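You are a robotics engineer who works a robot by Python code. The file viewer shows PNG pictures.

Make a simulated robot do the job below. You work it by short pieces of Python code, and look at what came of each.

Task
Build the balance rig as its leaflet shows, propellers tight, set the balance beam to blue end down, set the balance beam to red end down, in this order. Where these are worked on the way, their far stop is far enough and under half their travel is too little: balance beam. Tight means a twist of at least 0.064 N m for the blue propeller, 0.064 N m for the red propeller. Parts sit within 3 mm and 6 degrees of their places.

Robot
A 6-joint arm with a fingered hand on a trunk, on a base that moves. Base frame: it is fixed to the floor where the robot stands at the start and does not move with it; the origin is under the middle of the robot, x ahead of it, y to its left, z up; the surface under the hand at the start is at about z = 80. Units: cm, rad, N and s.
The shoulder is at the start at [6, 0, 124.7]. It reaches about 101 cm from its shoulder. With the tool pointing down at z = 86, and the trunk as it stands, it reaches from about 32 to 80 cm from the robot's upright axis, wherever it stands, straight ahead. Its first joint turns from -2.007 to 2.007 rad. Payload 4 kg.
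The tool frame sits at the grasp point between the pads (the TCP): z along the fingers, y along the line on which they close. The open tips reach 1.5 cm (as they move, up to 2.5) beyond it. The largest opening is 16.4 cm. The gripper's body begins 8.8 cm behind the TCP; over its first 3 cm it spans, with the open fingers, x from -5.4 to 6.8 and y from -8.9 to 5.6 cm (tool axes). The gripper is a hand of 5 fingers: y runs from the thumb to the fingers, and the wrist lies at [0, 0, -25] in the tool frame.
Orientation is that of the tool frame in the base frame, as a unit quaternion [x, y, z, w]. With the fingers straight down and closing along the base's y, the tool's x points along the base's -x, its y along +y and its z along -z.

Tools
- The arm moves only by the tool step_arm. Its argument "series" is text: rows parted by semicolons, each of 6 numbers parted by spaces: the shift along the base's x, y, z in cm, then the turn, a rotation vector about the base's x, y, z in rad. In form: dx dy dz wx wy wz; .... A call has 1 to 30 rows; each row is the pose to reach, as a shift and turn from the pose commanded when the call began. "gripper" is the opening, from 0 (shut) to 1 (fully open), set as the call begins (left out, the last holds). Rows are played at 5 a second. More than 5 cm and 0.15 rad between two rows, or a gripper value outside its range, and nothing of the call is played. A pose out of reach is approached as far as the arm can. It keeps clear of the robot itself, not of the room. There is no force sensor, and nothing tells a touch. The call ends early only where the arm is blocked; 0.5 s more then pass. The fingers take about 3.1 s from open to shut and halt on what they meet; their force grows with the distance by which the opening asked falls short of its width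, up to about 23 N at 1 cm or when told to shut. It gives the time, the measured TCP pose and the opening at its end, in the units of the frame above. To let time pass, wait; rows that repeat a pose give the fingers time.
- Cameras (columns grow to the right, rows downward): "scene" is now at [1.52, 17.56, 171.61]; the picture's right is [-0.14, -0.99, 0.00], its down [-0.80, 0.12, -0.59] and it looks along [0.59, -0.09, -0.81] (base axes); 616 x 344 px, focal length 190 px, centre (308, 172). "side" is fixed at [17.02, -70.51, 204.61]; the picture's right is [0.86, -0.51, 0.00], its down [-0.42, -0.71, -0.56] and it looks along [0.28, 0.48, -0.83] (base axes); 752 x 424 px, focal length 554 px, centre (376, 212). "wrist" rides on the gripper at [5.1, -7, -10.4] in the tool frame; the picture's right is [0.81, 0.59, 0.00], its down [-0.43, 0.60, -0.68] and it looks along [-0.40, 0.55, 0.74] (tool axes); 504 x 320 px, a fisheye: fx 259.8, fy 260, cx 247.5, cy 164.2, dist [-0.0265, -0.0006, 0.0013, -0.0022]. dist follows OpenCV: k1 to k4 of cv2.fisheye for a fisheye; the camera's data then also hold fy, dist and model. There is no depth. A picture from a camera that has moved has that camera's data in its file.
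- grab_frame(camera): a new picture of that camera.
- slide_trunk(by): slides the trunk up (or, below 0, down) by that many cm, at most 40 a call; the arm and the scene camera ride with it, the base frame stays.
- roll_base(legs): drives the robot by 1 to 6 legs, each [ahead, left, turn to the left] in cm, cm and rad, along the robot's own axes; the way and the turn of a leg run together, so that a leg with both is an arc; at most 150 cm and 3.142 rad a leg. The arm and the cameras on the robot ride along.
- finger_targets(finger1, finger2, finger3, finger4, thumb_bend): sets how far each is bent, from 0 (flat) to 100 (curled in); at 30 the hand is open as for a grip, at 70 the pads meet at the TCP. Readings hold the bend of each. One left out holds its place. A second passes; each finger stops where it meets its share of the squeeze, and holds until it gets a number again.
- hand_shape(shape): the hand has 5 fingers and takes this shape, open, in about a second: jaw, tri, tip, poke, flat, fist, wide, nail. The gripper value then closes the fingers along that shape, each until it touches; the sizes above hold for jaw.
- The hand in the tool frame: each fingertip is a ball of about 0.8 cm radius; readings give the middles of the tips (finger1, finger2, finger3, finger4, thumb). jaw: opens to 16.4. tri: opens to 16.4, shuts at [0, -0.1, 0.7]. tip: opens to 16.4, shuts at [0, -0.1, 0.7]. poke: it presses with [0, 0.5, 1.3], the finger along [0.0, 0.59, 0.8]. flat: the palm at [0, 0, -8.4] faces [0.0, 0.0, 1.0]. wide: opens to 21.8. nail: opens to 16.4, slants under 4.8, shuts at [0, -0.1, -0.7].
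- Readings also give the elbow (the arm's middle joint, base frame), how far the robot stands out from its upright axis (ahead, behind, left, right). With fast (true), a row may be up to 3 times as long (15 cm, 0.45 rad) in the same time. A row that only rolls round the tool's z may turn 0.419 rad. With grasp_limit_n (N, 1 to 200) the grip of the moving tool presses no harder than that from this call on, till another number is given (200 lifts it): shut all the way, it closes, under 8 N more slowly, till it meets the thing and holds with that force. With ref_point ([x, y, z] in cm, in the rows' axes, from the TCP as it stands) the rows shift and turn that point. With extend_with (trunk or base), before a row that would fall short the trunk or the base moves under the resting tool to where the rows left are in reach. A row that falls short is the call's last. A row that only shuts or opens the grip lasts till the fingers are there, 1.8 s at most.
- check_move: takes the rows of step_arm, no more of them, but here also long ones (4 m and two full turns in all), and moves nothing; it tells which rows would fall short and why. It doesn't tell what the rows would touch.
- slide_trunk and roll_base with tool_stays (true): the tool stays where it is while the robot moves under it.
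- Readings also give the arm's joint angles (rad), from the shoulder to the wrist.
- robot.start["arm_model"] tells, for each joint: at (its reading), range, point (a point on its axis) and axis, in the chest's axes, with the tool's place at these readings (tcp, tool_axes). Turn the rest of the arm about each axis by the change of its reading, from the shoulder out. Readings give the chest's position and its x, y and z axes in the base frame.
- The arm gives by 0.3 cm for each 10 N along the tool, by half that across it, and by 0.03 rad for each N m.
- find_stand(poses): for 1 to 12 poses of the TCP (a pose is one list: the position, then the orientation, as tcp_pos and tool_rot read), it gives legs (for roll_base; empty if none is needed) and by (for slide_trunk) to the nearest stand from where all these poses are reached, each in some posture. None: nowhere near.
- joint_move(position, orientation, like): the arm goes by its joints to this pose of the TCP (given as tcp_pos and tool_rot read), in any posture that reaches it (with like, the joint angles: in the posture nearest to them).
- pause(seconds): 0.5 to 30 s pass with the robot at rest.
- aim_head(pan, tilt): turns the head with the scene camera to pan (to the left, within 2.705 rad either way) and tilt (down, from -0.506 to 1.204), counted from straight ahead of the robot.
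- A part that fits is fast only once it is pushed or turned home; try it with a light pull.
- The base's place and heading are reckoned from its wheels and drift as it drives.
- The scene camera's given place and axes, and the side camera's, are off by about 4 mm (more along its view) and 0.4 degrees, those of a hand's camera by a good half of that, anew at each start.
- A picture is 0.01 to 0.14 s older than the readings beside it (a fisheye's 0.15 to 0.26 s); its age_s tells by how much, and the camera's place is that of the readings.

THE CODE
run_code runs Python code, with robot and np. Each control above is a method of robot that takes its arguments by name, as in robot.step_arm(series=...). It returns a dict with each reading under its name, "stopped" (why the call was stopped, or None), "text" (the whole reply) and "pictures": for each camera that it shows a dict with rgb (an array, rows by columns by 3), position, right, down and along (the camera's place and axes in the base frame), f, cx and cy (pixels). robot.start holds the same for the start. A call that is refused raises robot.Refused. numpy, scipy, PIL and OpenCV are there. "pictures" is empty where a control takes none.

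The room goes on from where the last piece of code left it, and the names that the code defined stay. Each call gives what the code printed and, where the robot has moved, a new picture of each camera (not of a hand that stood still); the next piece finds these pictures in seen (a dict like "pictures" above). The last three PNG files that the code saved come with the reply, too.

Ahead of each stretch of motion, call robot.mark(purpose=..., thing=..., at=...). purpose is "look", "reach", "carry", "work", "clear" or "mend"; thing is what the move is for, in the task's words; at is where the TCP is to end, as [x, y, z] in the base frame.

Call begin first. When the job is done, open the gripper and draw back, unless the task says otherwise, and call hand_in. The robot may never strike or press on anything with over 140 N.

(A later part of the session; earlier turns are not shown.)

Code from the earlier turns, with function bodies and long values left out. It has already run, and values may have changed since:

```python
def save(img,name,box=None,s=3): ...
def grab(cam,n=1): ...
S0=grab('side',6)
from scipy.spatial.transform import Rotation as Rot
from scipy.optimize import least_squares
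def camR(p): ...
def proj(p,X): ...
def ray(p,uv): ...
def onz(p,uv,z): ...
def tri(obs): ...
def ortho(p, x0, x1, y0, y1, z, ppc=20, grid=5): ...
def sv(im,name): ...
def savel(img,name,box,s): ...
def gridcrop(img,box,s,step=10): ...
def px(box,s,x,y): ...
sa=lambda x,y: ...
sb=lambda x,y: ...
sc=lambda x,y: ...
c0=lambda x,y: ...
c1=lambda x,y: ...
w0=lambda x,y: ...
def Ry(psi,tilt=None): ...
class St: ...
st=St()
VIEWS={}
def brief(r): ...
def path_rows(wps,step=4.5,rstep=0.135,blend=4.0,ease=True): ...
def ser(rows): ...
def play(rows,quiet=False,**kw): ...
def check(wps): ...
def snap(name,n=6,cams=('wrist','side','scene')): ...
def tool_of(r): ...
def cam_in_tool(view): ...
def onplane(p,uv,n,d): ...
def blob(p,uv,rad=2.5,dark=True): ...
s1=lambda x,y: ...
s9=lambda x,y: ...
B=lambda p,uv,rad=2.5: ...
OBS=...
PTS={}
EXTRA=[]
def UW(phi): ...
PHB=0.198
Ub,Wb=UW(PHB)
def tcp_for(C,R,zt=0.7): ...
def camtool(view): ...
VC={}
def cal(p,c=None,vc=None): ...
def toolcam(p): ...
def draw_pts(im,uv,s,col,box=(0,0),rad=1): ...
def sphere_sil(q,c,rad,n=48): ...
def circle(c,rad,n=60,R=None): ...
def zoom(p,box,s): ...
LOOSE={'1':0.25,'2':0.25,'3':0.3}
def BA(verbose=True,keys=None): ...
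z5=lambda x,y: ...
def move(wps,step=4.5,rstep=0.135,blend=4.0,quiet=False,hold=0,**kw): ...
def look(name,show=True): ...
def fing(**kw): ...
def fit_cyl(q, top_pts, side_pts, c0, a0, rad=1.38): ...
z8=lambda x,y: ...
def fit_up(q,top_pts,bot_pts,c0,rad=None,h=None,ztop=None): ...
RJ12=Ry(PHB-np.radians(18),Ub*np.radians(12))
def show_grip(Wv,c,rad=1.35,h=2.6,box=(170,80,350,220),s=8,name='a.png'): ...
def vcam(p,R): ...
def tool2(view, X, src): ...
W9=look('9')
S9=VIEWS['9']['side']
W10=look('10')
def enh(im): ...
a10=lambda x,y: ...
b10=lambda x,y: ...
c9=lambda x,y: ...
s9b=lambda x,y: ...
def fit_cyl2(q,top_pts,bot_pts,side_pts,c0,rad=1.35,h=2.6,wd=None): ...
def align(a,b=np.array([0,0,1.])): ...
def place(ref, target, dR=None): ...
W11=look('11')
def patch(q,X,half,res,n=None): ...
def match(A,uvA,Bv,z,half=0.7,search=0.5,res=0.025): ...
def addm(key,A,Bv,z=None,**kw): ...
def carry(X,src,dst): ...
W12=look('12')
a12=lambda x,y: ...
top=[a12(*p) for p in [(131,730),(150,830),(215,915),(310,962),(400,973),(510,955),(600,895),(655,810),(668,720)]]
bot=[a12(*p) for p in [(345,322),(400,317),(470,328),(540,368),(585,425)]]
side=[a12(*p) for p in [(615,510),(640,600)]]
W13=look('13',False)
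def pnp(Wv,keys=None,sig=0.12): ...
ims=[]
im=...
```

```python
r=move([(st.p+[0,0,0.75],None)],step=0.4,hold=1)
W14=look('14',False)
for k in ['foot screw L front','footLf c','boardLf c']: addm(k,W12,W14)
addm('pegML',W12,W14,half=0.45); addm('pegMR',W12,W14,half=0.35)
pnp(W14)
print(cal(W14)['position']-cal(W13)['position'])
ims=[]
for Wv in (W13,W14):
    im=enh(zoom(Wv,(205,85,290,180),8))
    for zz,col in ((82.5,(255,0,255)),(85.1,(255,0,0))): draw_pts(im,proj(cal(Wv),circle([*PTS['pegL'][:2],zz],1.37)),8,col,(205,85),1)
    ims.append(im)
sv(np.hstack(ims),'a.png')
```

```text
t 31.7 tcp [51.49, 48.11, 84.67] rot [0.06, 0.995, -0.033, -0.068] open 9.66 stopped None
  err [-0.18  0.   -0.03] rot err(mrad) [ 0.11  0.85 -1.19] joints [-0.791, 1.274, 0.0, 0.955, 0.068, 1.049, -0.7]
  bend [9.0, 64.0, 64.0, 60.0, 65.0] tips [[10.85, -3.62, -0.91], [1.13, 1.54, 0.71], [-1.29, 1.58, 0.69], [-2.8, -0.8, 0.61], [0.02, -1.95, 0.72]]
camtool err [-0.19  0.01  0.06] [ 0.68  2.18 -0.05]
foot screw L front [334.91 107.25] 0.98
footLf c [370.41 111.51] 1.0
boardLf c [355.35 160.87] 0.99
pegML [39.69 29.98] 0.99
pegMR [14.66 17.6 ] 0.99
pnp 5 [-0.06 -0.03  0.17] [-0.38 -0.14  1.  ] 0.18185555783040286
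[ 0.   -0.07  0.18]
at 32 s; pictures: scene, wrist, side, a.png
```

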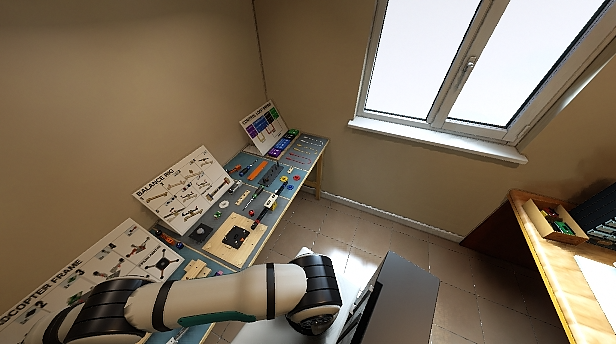

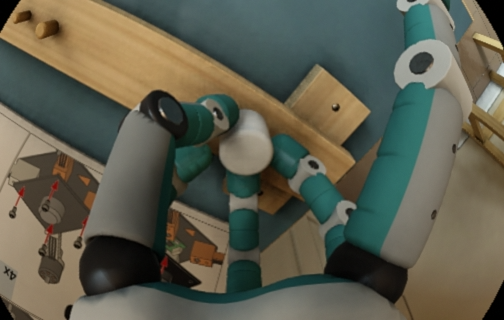

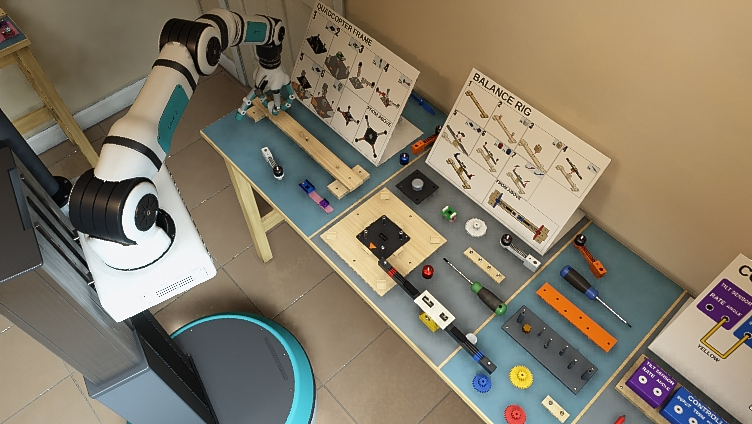

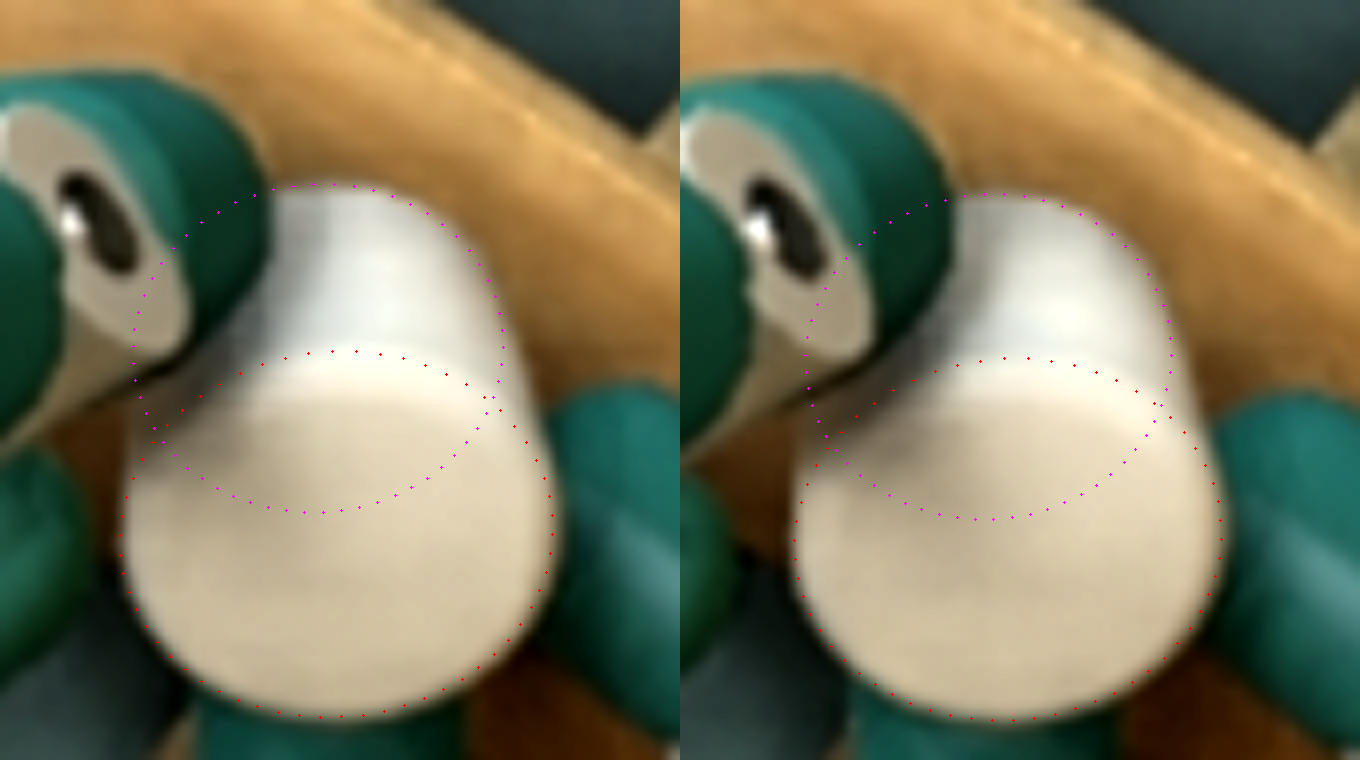

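```python
RJ17=Ry(PHB-np.radians(18),Ub*np.radians(17))
OFF=np.array([-0.15,0.0,0.08])
s2=PTS['stop2 top'].copy(); print(s2)
g=tcp_for(np.array([s2[0],s2[1],81.75])+0.3*Wb,RJ17)-OFF
up=-RJ17.apply([0,0,1.])
wps=[(st.p+[0.5,0,8],st.R),([60,-10,95],RJ12),(g+up*10,RJ17),(g+up*5.5,RJ17)]
check(wps+[(g,RJ17)])
robot.mark(purpose="clear",thing="first stop",at=list(np.round(st.p+[0.5,0,8],1)))
fing(finger2=59,finger3=59,finger4=60.5,thumb_bend=59)
r=move(wps[:1],step=3,hold=1); W15=look('15')
```

```text
[ 60.29 -40.56  82.62]
would fall short: row 3 (row 3: joint 5 at its end (1 is at the shoulder); short by 1.0 cm and 0.0 rad; another posture of the arm reaches the last pose; with extend_with the robot looks for a place from which the rows are in reach)
fingertips at the last pose, as now bent (base frame): [[50.2, -42.6, 86.6], [59.6, -38.7, 81.9], [61.9, -39.0, 81.2], [63.1, -41.6, 81.1], [60.3, -42.3, 81.9]]
t 33.0 tcp [51.48, 48.07, 84.87] rot [0.061, 0.995, -0.032, -0.068] open 9.54 stopped None
  err [-0.19 -0.04  0.17] rot err(mrad) [ 1.96  0.66 -3.32] joints [-0.791, 1.274, 0.0, 0.951, 0.07, 1.052, -0.698]
  bend [9.0, 59.0, 59.0, 60.0, 59.0] tips [[10.85, -3.62, -0.91], [1.72, 2.49, 0.71], [-1.76, 2.37, 0.64], [-2.75, -0.93, 0.72], [0.0, -3.09, 0.73]]
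t 34.2 tcp [52.07, 48.16, 92.67] rot [0.06, 0.995, -0.033, -0.069] open 9.54 stopped None
  err [-0.1   0.05 -0.03] rot err(mrad) [ 0.23  2.84 -1.26] joints [-0.784, 1.129, 0.0, 1.012, 0.066, 1.138, -0.698]
  bend [9.0, 59.0, 59.0, 60.0, 59.0] tips [[10.85, -3.62, -0.91], [1.72, 2.49, 0.71], [-1.82, 2.5, 0.75], [-2.75, -0.93, 0.72], [0.0, -3.09, 0.73]]
camtool err [-0.1  -0.14  0.16] [ 1.42  3.85 -2.05]
at 34 s; pictures: scene, wrist, side, w.png
```

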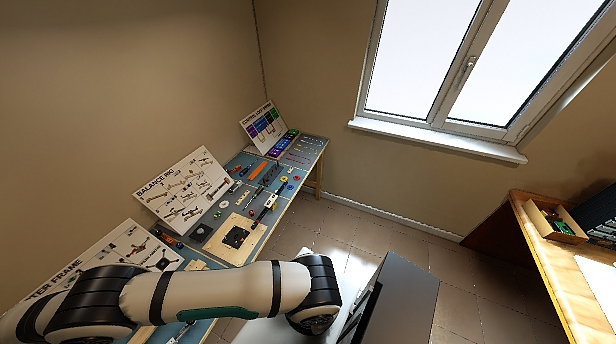

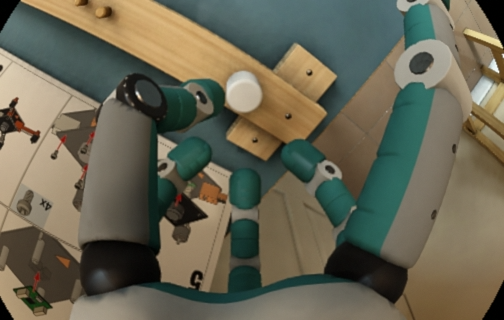

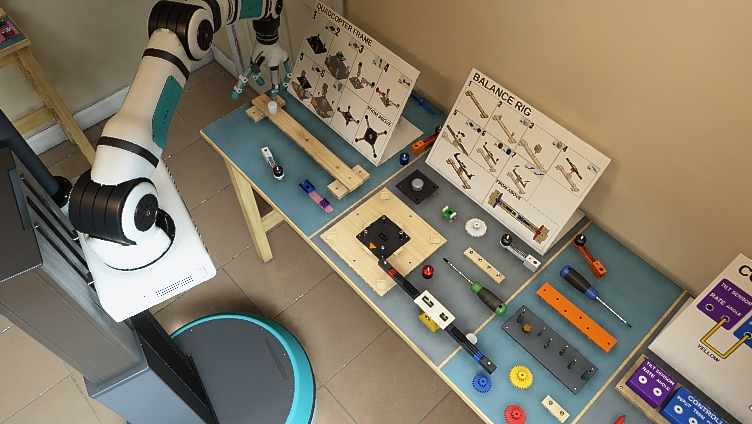

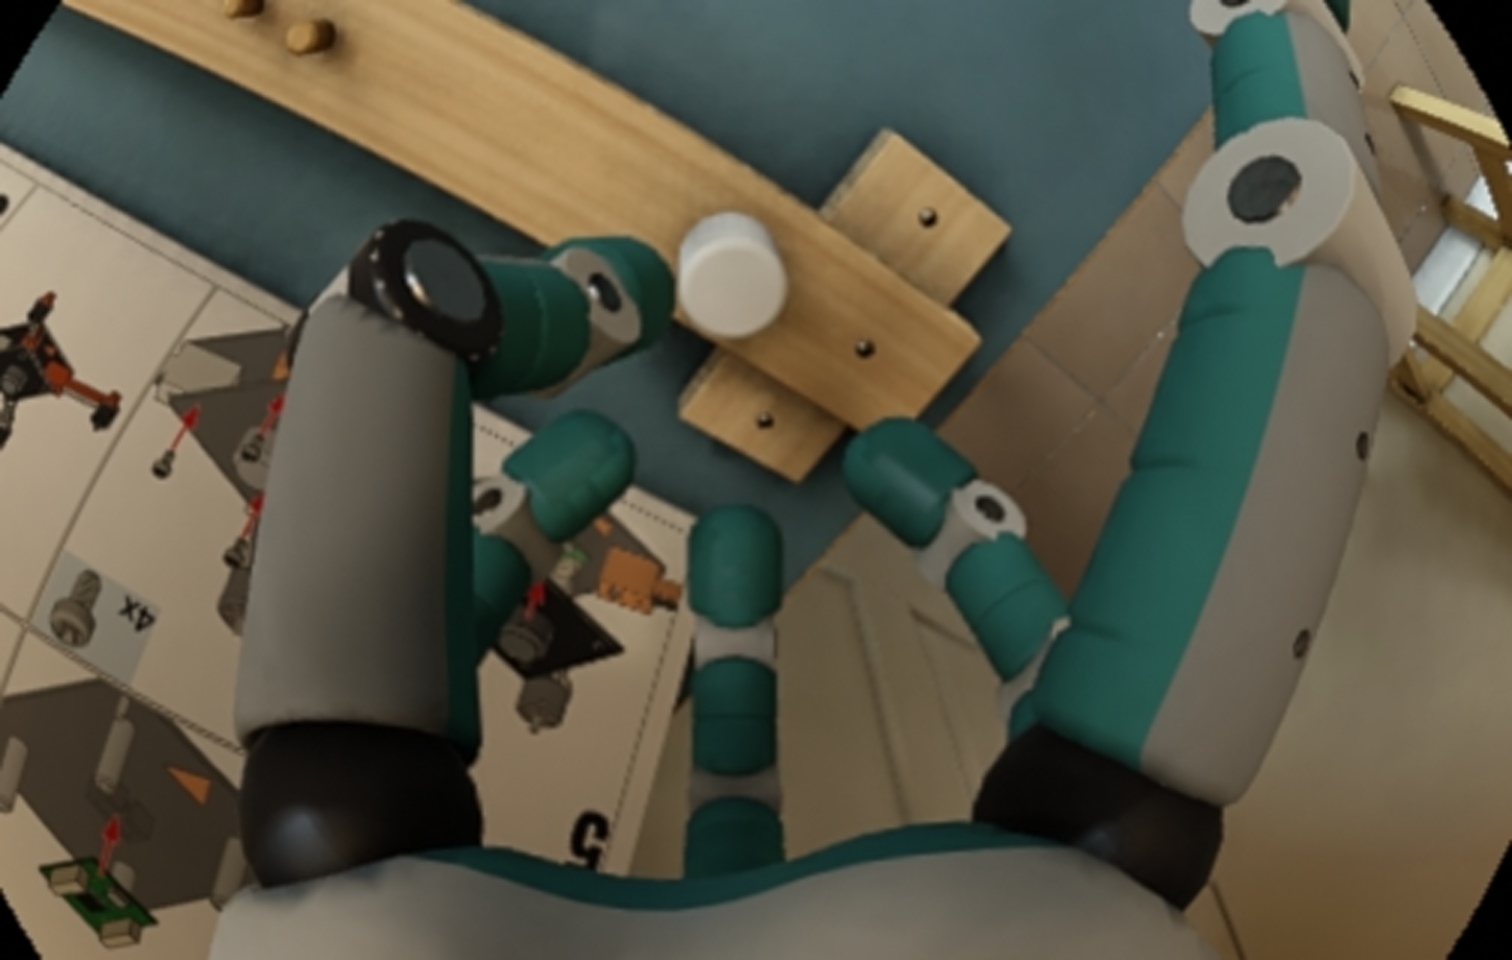

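```python
wps=[([60,-12,94],RJ12),([61.5,-36,91.5],RJ12),(g+up*5.5,RJ17)]
txt=robot.check_move(series=ser([(np.array(p,float),R) for p,R in wps+[(g,RJ17)]]))['text']; print(txt)
if txt.startswith('every'):
    robot.mark(purpose="reach",thing="second stop",at=list(np.round(g,1)))
    r=move(wps,hold=1,blend=3); W16=look('16')
    show_grip(W16,s2,box=(170,20,400,200),s=6)
```

```text
every row is in reach
fingertips at the last pose, as now bent (base frame): [[50.2, -42.6, 86.6], [59.1, -37.8, 82.0], [62.4, -38.2, 81.0], [63.0, -41.7, 81.0], [60.2, -43.5, 82.0]]
t 39.7 tcp [62.23, -40.04, 87.8] rot [0.057, 0.988, -0.034, -0.143] open 9.54 stopped None
  err [-0.29  0.1   0.2 ] rot err(mrad) [ 6.95 -0.53 -0.1 ] joints [0.548, 1.466, 0.0, 0.518, -0.199, 1.382, -1.944]
  bend [9.0, 59.0, 59.0, 60.0, 59.0] tips [[10.85, -3.62, -0.91], [1.72, 2.49, 0.71], [-1.82, 2.5, 0.75], [-2.75, -0.93, 0.72], [0.0, -3.09, 0.73]]
camtool err [-0.26  0.1   0.16] [4.87 1.03 1.97]
at 40 s; pictures: scene, wrist, side, w.png, a.png
```

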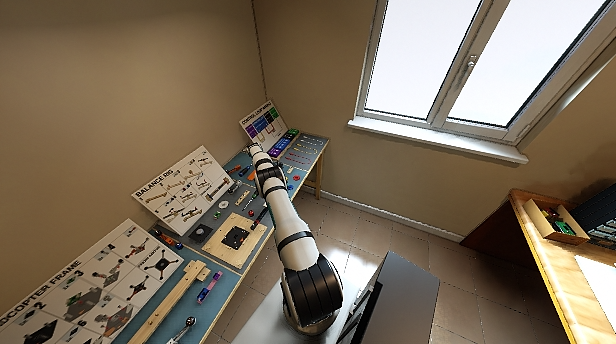

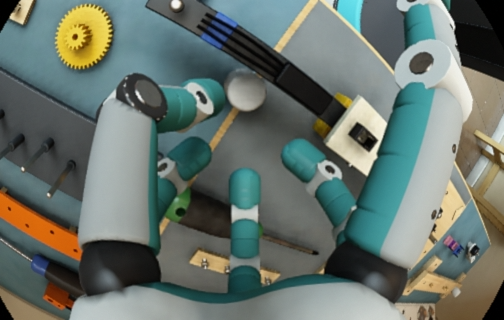

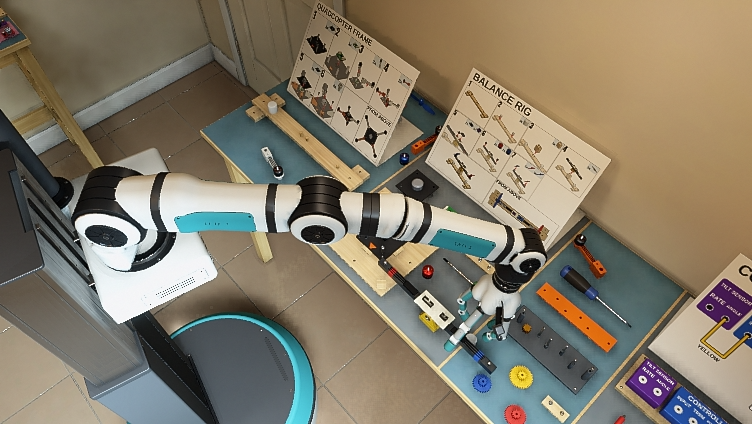

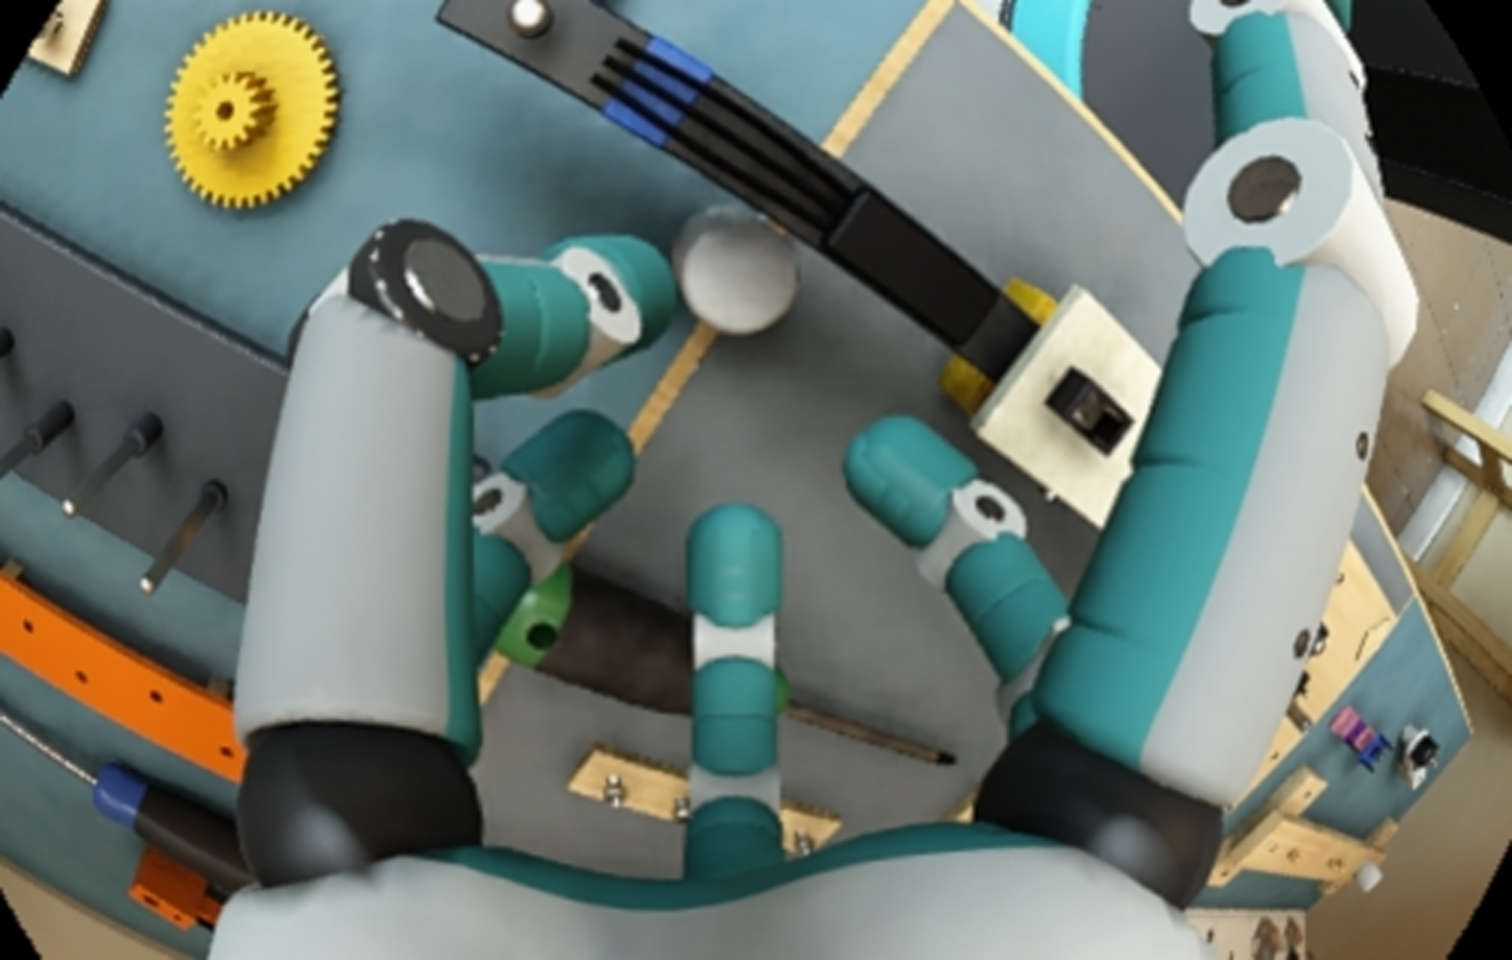

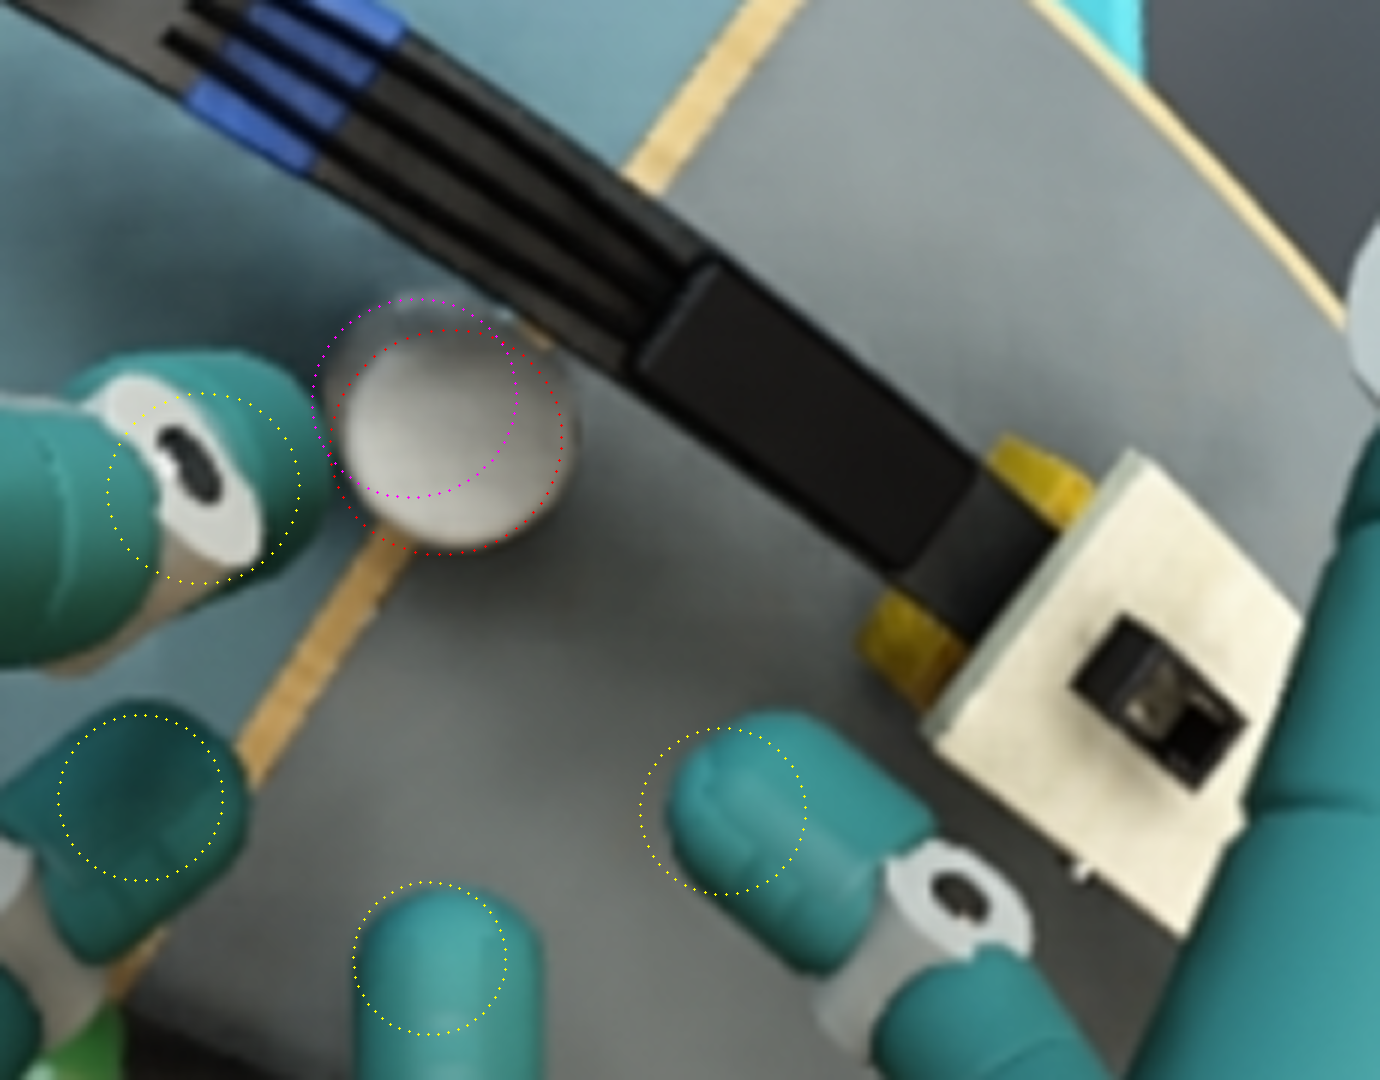

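```python
a16=lambda x,y:px((170,20),6,x,y)
tc=toolcam(W16)
def tipnom(ang,r): return np.array([r*np.cos(np.radians(ang)),r*np.sin(np.radians(ang)),0.7])
EXTRA[:]=[(tc,tipnom(126,3.06),a16(449,967),np.array([0.5,1.5])),(tc,tipnom(54,3.04),a16(750,808),np.array([1.2,1.5])),(tc,tipnom(198,2.88),a16(163,795),np.array([1.2,1.5]))]
OBS['plate c3'].append((W16,a16(934,742))); OBS['plate c4']=[(W16,a16(1139,455)),(S0,s9(658,805))]
OBS['blue stud']=[(W16,w0(527,14)),(S0,s9(1072,1107))]
OBS['o1'].append(B(W16,w0(227,751),2.5)); OBS['o2'].append(B(W16,w0(156,696),2.5)); OBS['o3'].append(B(W16,w0(81,677),2.5))
OBS['sdtip'].append((W16,w0(954,759))); OBS['ghole'].append(B(W16,w0(542,636),5))
OBS['ygear']=[B(W16,w0(226,110),3.5),B(S0,sb(889,899),2)]
OBS['stop2 top'].append((W16,a16(463,438)))
addm('foot screw L front',W10,W15); addm('fLm',W10,W15); addm('footLf c',W10,W15); addm('pegML',W10,W15,half=0.45)
BA(['stop2 top','plate c1','plate c2','plate c3','plate c4','blue stud','red stud','pegL','pegML','pegMR','mat corner'])
print('beam edge',[onz(cal(W16),a16(*p),85.0) for p in [(185,103),(303,177),(625,375),(880,578)]])
ax=(PTS['red stud']-PTS['blue stud']); print(np.linalg.norm(ax),np.arctan2(-ax[0],ax[1]),(PTS['stop2 top']-PTS['blue stud'])@Wb)
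```

```text
foot screw L front [308.7   72.01] 0.97
fLm [287.74 116.08] 0.87
footLf c [336.95  76.18] 1.0
pegML [99.25 12.09] 0.98
wrist [ 0.04  0.21 -0.14] [-1.12  3.94 -1.64] sd [0.05 0.07 0.16] [2.69 2.45 2.02]
side [ 0.15 -0.89  0.27] [-6.    2.58  1.46] sd [0.35 0.58 0.28] [3.88 2.35 2.04]
scene [ 0.52 -0.08  0.29] [-6.99  2.18  0.2 ] sd [0.37 0.38 0.19] [3.49 3.31 1.9 ]
 view 13 [ 0.02  0.1  -0.  ] [-0.57  0.58 -0.81]
 view 14 [-0.05 -0.02  0.06] [ 0.03 -0.65  0.08]
 view 15 [ 0.05 -0.16  0.33] [0.42 0.66 1.39]
 view 16 [-0.02  0.04  0.59] [ -5.87   4.8  -25.06]
o1 [ 84.08 -39.68  80.72] res [0.3, 0.5, 1.0, 0.1, 0.7, 0.5, 20.0]
o2 [ 85.26 -43.15  80.72] res [0.1, 0.5, 1.3, 0.5, 0.3, 17.8]
o3 [ 84.31 -46.4   81.36] res [0.7, 0.6, 0.1, 16.8]
ghole [ 70.41 -37.67  83.59] res [0.6, 1.6, 2.2, 0.2, 0.5, 1.0]
sdtip [ 67.64 -19.34  80.34] res [0.3, 0.5, 0.1, 0.1, 3.7]
plate c1 [ 56.99 -26.54  86.07] res [0.6, 0.3, 0.1, 0.1, 0.1]
plate c2 [ 53.04 -27.27  85.97] res [0.2, 0.1, 0.2, 0.2]
red stud [ 52.65 -15.12  85.61] res [0.2, 0.2, 0.3, 0.2]
mat corner [40.87  3.94 79.69] res [0.4, 1.1, 0.1, 0.3]
blue motor [76.2  12.99 81.38] res [1.9, 0.2, 0.3, 0.4]
stop2 top [ 60.41 -40.59  82.94] res [1.1, 0.3, 0.4, 1.9]
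plate c3 [ 58.95 -35.86  86.36] res [0.3, 0.6, 0.5]
pegL [51.51 48.17 83.33] res [0.0, 0.0]
pegML [54.44 34.56 83.71] res [0.2, 0.4, 0.2, 0.2, 0.1, 0.1, 1.4]
pegMR [54.99 32.   83.69] res [0.3, 0.4, 0.1, 0.2, 0.2, 0.2]
plate c4 [ 55.15 -36.39  85.72] res [0.1, 0.8]
blue stud [ 59.69 -47.71  84.3 ] res [0.1, 0.8]
beam edge [array([ 60.04, -45.27,  85.  ]), array([ 59.77, -44.02,  85.  ]), array([ 58.85, -40.5 ,  85.  ]), array([ 58.17, -36.93,  85.  ])]
33.36054182612931 0.21267055452974926 2.103709825998569
at 40 s; pictures: none, as the robot has not moved
```

```python
for k in ('o1','o2','o3'): OBS[k].pop()
VC.pop('16'); OBS['blue motor']=OBS['blue motor'][1:]
LOOSE['13']=0.15; LOOSE['14']=0.15; LOOSE['15']=0.15;  LOOSE['16']=0.12
BA(['stop2 top','plate c1','plate c2','plate c3','plate c4','blue stud','red stud','pegL','pegML','pegMR','mat corner'])
print('beam edge',[onz(cal(W16),a16(*p),85.0) for p in [(185,103),(303,177),(625,375),(880,578)]])
ax=(PTS['red stud']-PTS['blue stud']); print(np.linalg.norm(ax),np.arctan2(-ax[0],ax[1]),(PTS['stop2 top']-PTS['blue stud'])@Wb)
print(onz(cal(W16),a16(463,438),82.55))
```

```text
wrist [ 0.08  0.21 -0.2 ] [-0.8   1.61 -2.41] sd [0.05 0.07 0.17] [2.53 2.44 1.91]
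side [ 0.24 -0.16  0.59] [-1.11  2.14 -0.03] sd [0.36 0.37 0.28] [2.54 2.41 1.77]
scene [ 0.57 -0.05  0.36] [-6.8   2.1   1.11] sd [0.38 0.37 0.19] [3.46 3.4  1.82]
 view 13 [0.03 0.09 0.06] [-1.19  0.16 -1.02]
 view 14 [-0.07 -0.03  0.12] [-0.35 -0.02  0.69]
 view 15 [ 0.08 -0.23  0.55] [0.73 0.98 2.79]
 view 16 [-0.21 -0.03  0.15] [-1.31  0.91  0.74]
plate c1 [ 57.01 -26.57  86.14] res [0.5, 0.3, 0.0, 0.1, 0.0]
plate c2 [ 53.07 -27.31  86.04] res [0.1, 0.1, 0.1, 0.2]
red stud [ 52.67 -15.14  85.61] res [0.2, 0.2, 0.3, 0.1]
mat corner [40.9  3.9 79.7] res [0.5, 1.0, 0.1, 0.4]
stop2 top [ 60.42 -40.7   82.5 ] res [0.2, 0.3, 0.0, 0.1]
plate c3 [ 58.94 -35.82  86.16] res [0.2, 0.4, 0.3]
pegL [51.5  48.16 83.33] res [0.0, 0.0]
pegML [54.43 34.55 83.71] res [0.2, 0.3, 0.2, 0.2, 0.1, 0.1, 0.1]
pegMR [54.98 31.98 83.69] res [0.3, 0.3, 0.1, 0.2, 0.2, 0.1]
plate c4 [ 55.08 -36.5   85.86] res [0.1, 0.4]
blue stud [ 59.43 -47.97  85.45] res [0.0, 0.0]
beam edge [array([ 59.84, -45.67,  85.  ]), array([ 59.59, -44.38,  85.  ]), array([ 58.74, -40.75,  85.  ]), array([ 58.13, -37.08,  85.  ])]
33.52580734198937 0.2032055870372832 2.398289059435434
[ 60.42 -40.72  82.55]
at 40 s; pictures: none, as the robot has not moved
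```

```python
def truetool(Wv):
    a_=cal(toolcam(Wv),vc=np.zeros(6)); b_=cal(Wv); Rm=camR(b_).T@camR(a_)
    return b_['position']-Rm@a_['position'],Rot.from_matrix(Rm)
t,Rt=truetool(W16); print(t-st.p,1000*(Rt*st.R.inv()).as_rotvec())
OFF=np.array([-0.18,0.05,0.08])
g=tcp_for(np.array([60.42,-40.71,81.75])+0.3*Wb,RJ17)-OFF
r=move([(g,RJ17)],step=1.4,hold=1)
W17=look('17',False); show_grip(W17,[60.42,-40.71,82.5],box=(150,50,370,220),s=6)
sv(zoom(VIEWS['17']['side'],(420,290,510,380),10),'b.png')
```

```text
[-0.09  0.03 -0.02] [6.57 1.   1.54]
t 41.2 tcp [60.79, -40.61, 82.43] rot [0.057, 0.988, -0.034, -0.143] open 9.54 stopped None
  err [-0.3   0.05  0.09] rot err(mrad) [ 6.95 -0.53 -0.1 ] joints [0.565, 1.564, 0.0, 0.469, -0.204, 1.332, -1.95]
  bend [9.0, 59.0, 59.0, 60.0, 59.0] tips [[10.85, -3.62, -0.91], [1.74, 2.5, 0.72], [-1.84, 2.42, 0.8], [-2.75, -0.93, 0.72], [0.0, -3.09, 0.73]]
camtool err [-0.23  0.02  0.03] [7.06 2.4  2.25]
at 41 s; pictures: scene, wrist, side, a.png, b.png
```

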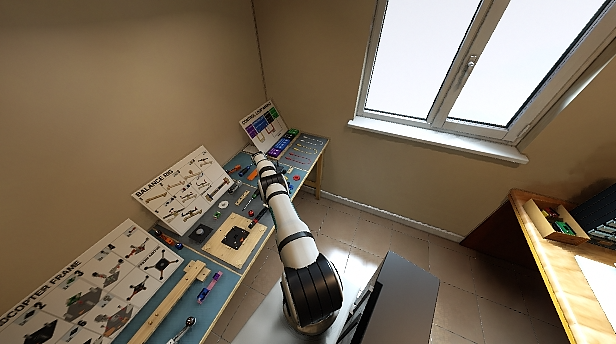

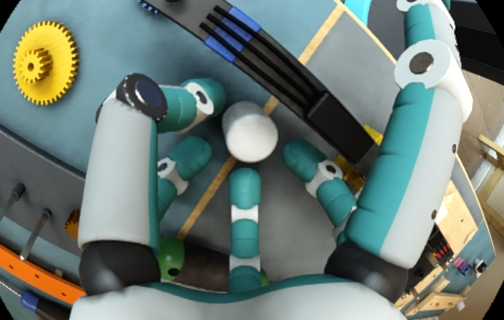

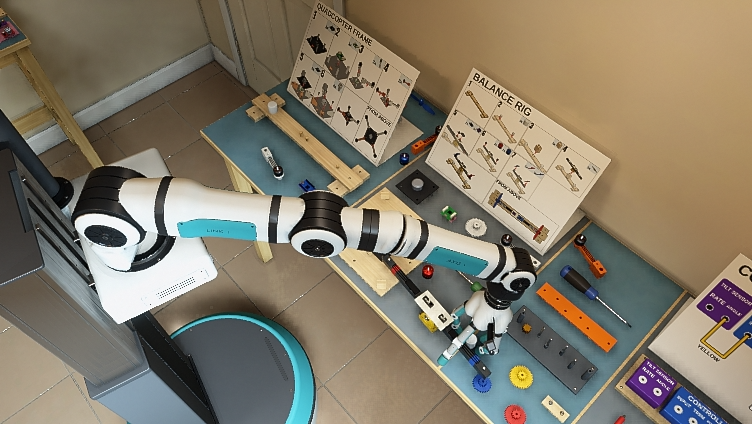

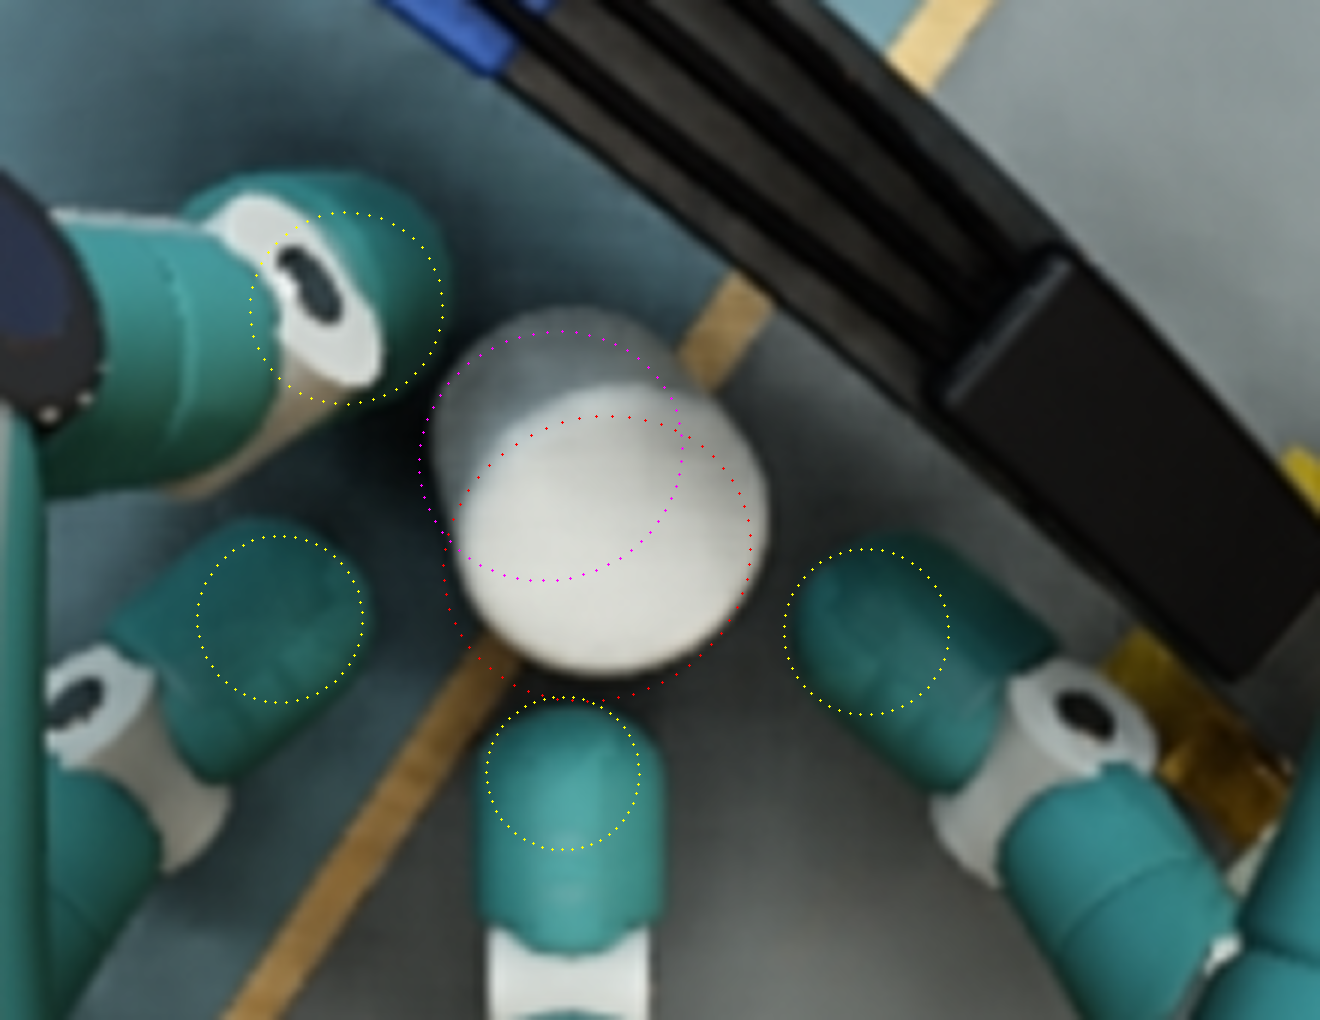

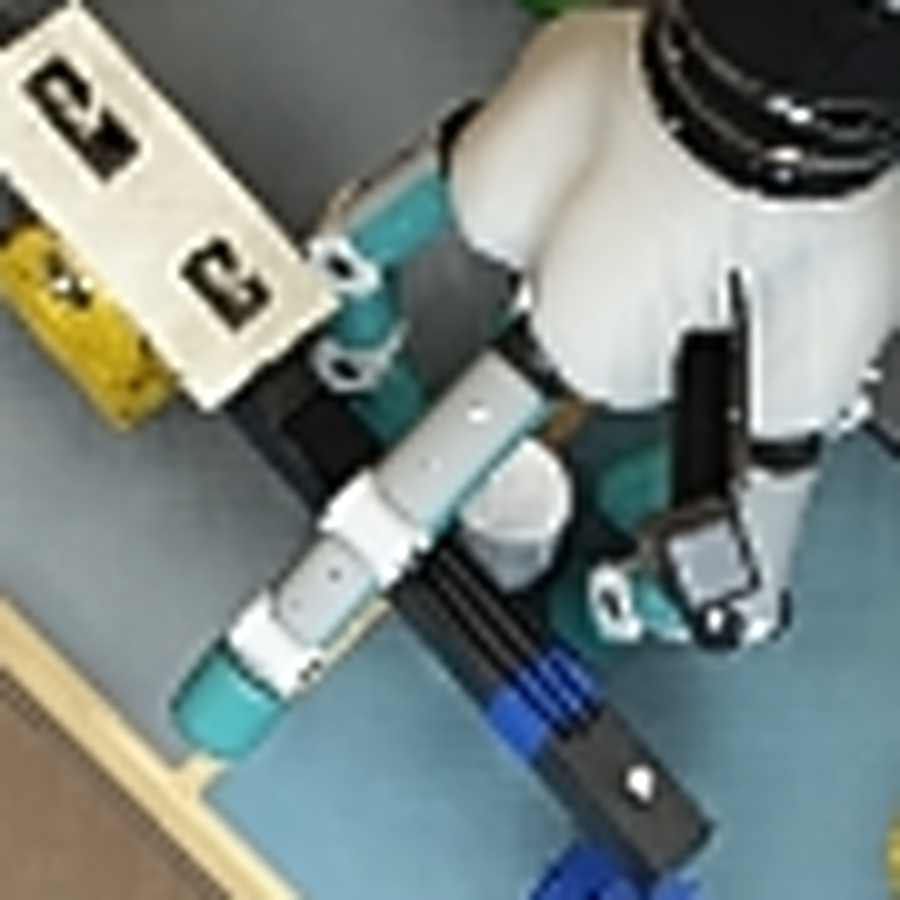

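```python
fing(finger2=65,finger3=65.5,thumb_bend=65)
robot.mark(purpose="carry",thing="second stop",at=[58,18.4,85])
r=move([(st.p+up*0.5+0.2*Wb,RJ17),(st.p+up*5.0+0.2*Wb,RJ17)],step=1.2,blend=0.3,hold=2)
W18=look('18',False); c=carry([60.42,-40.71,82.5],W17,W18)[0]; show_grip(W18,c,box=(150,50,370,220),s=6)
```

```text
t 42.4 tcp [60.81, -40.6, 82.44] rot [0.057, 0.988, -0.034, -0.143] open 9.66 stopped None
  err [-0.28  0.06  0.1 ] rot err(mrad) [ 6.95 -0.53 -0.1 ] joints [0.565, 1.564, 0.0, 0.469, -0.204, 1.332, -1.951]
  bend [9.0, 64.0, 65.0, 60.0, 64.0] tips [[10.85, -3.62, -0.91], [1.16, 1.73, 0.76], [-1.03, 1.5, 0.73], [-2.75, -0.93, 0.72], [0.02, -1.97, 0.78]]
t 44.3 tcp [62.63, -40.36, 87.09] rot [0.057, 0.988, -0.034, -0.143] open 9.69 stopped None
  err [-0.09 -0.03 -0.03] rot err(mrad) [ 6.95 -0.53 -0.1 ] joints [0.55, 1.522, 0.0, 0.424, -0.197, 1.419, -1.955]
  bend [9.0, 63.0, 65.0, 60.0, 66.0] tips [[10.85, -3.62, -0.91], [1.17, 1.77, 0.72], [-1.03, 1.57, 0.74], [-2.75, -0.93, 0.72], [-0.09, -1.81, 0.68]]
camtool err [-0.11  0.04  0.1 ] [6.02 3.27 1.01]
at 44 s; pictures: scene, wrist, side, a.png
```

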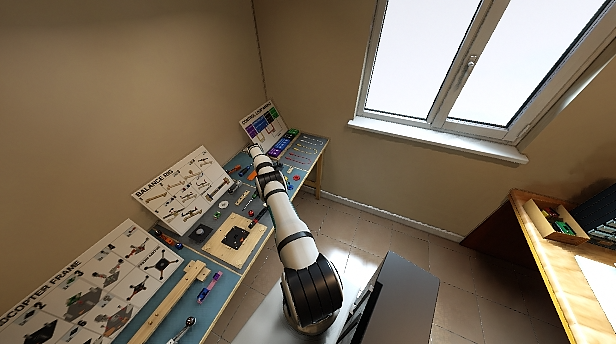

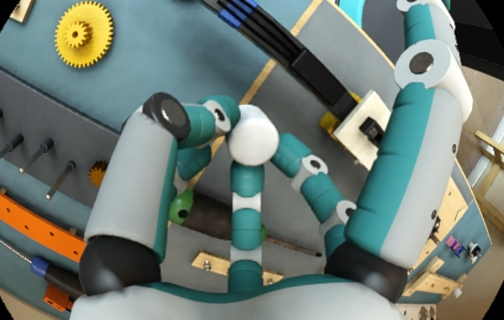

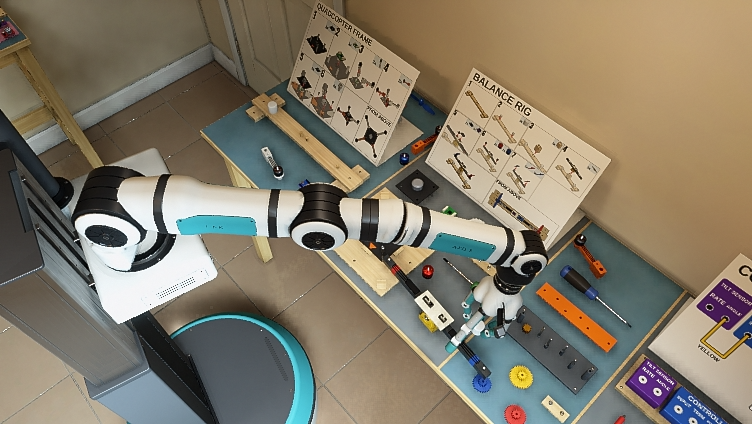

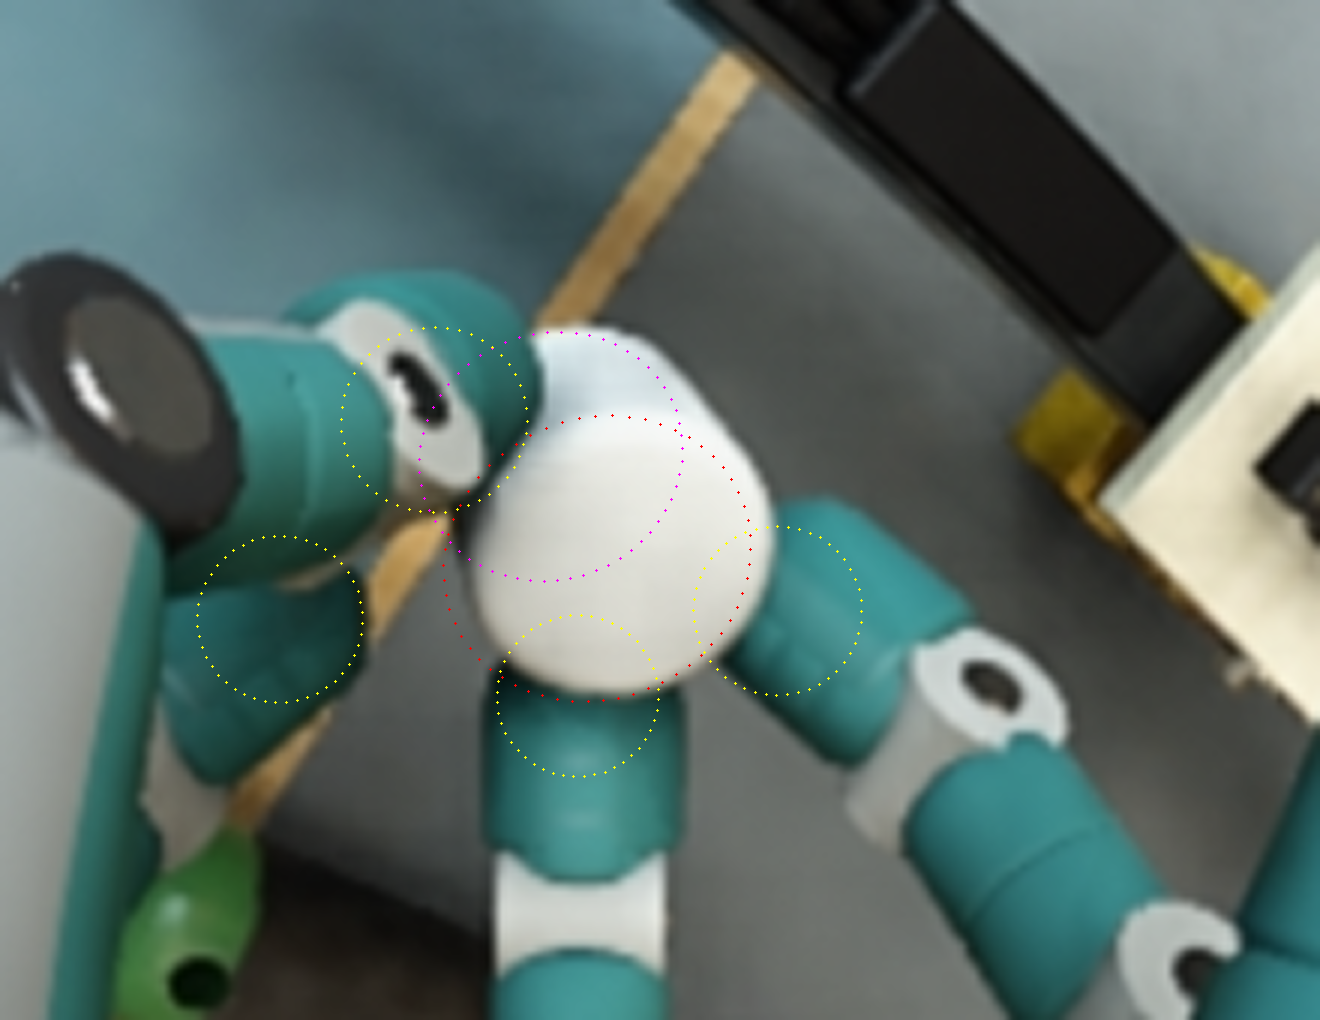

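```python
mid=(PTS['pegML']+PTS['pegMR'])/2; pegR=2*mid-PTS['pegL']; pegR[2]=83.33; print(pegR)
for p in [(61,4,92),(61.5,6,92),(61.5,8,92),(59,18.4,91),(59.5,18.4,90.5),(60,18.4,90)]: print(p,np.round(proj(vcam(p,RJ17),[pegR,PTS['pegML'],PTS['fRm']])).tolist())
RJ14=Ry(PHB-np.radians(18),Ub*np.radians(14))
wps=[([62.5,-34,91],RJ14),([61.5,-15,92.5],RJ17),([61.5,7,92],RJ17)]
txt=robot.check_move(series=ser([(np.array(p,float),R) for p,R in wps]))['text']; print(txt)
if txt.startswith('every'):
    r=move(wps,hold=2,blend=3); W19=look('19')
```

```text
[57.91 18.38 83.33]
(61, 4, 92) [[342.0, 176.0], [405.0, 220.0], [312.0, 154.0]]
(61.5, 6, 92) [[337.0, 162.0], [405.0, 212.0], [305.0, 138.0]]
(61.5, 8, 92) [[327.0, 151.0], [401.0, 206.0], [292.0, 125.0]]
(59, 18.4, 91) [[238.0, 98.0], [365.0, 183.0], [188.0, 67.0]]
(59.5, 18.4, 90.5) [[244.0, 95.0], [370.0, 182.0], [193.0, 63.0]]
(60, 18.4, 90) [[249.0, 92.0], [376.0, 181.0], [197.0, 58.0]]
every row is in reach
fingertips at the last pose, as now bent (base frame): [[50.7, 4.9, 96.3], [60.1, 8.9, 91.4], [62.2, 8.5, 90.9], [63.5, 5.8, 90.7], [60.8, 5.1, 91.5]]
t 47.9 tcp [61.29, 6.98, 92.06] rot [0.06, 0.987, -0.037, -0.144] open 9.69 stopped None
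  err [-0.21 -0.02  0.06] rot err(mrad) [ 0.22  1.85 -5.36] joints [-0.133, 0.963, 0.0, 1.382, -0.021, 1.091, -1.306]
  bend [9.0, 63.0, 65.0, 60.0, 66.0] tips [[10.85, -3.62, -0.91], [1.17, 1.77, 0.72], [-1.03, 1.57, 0.74], [-2.75, -0.93, 0.72], [-0.09, -1.81, 0.68]]
camtool err [ 0.05 -0.03 -0.06] [-1.58  2.94 -4.54]
at 48 s; pictures: scene, wrist, side, w.png
```

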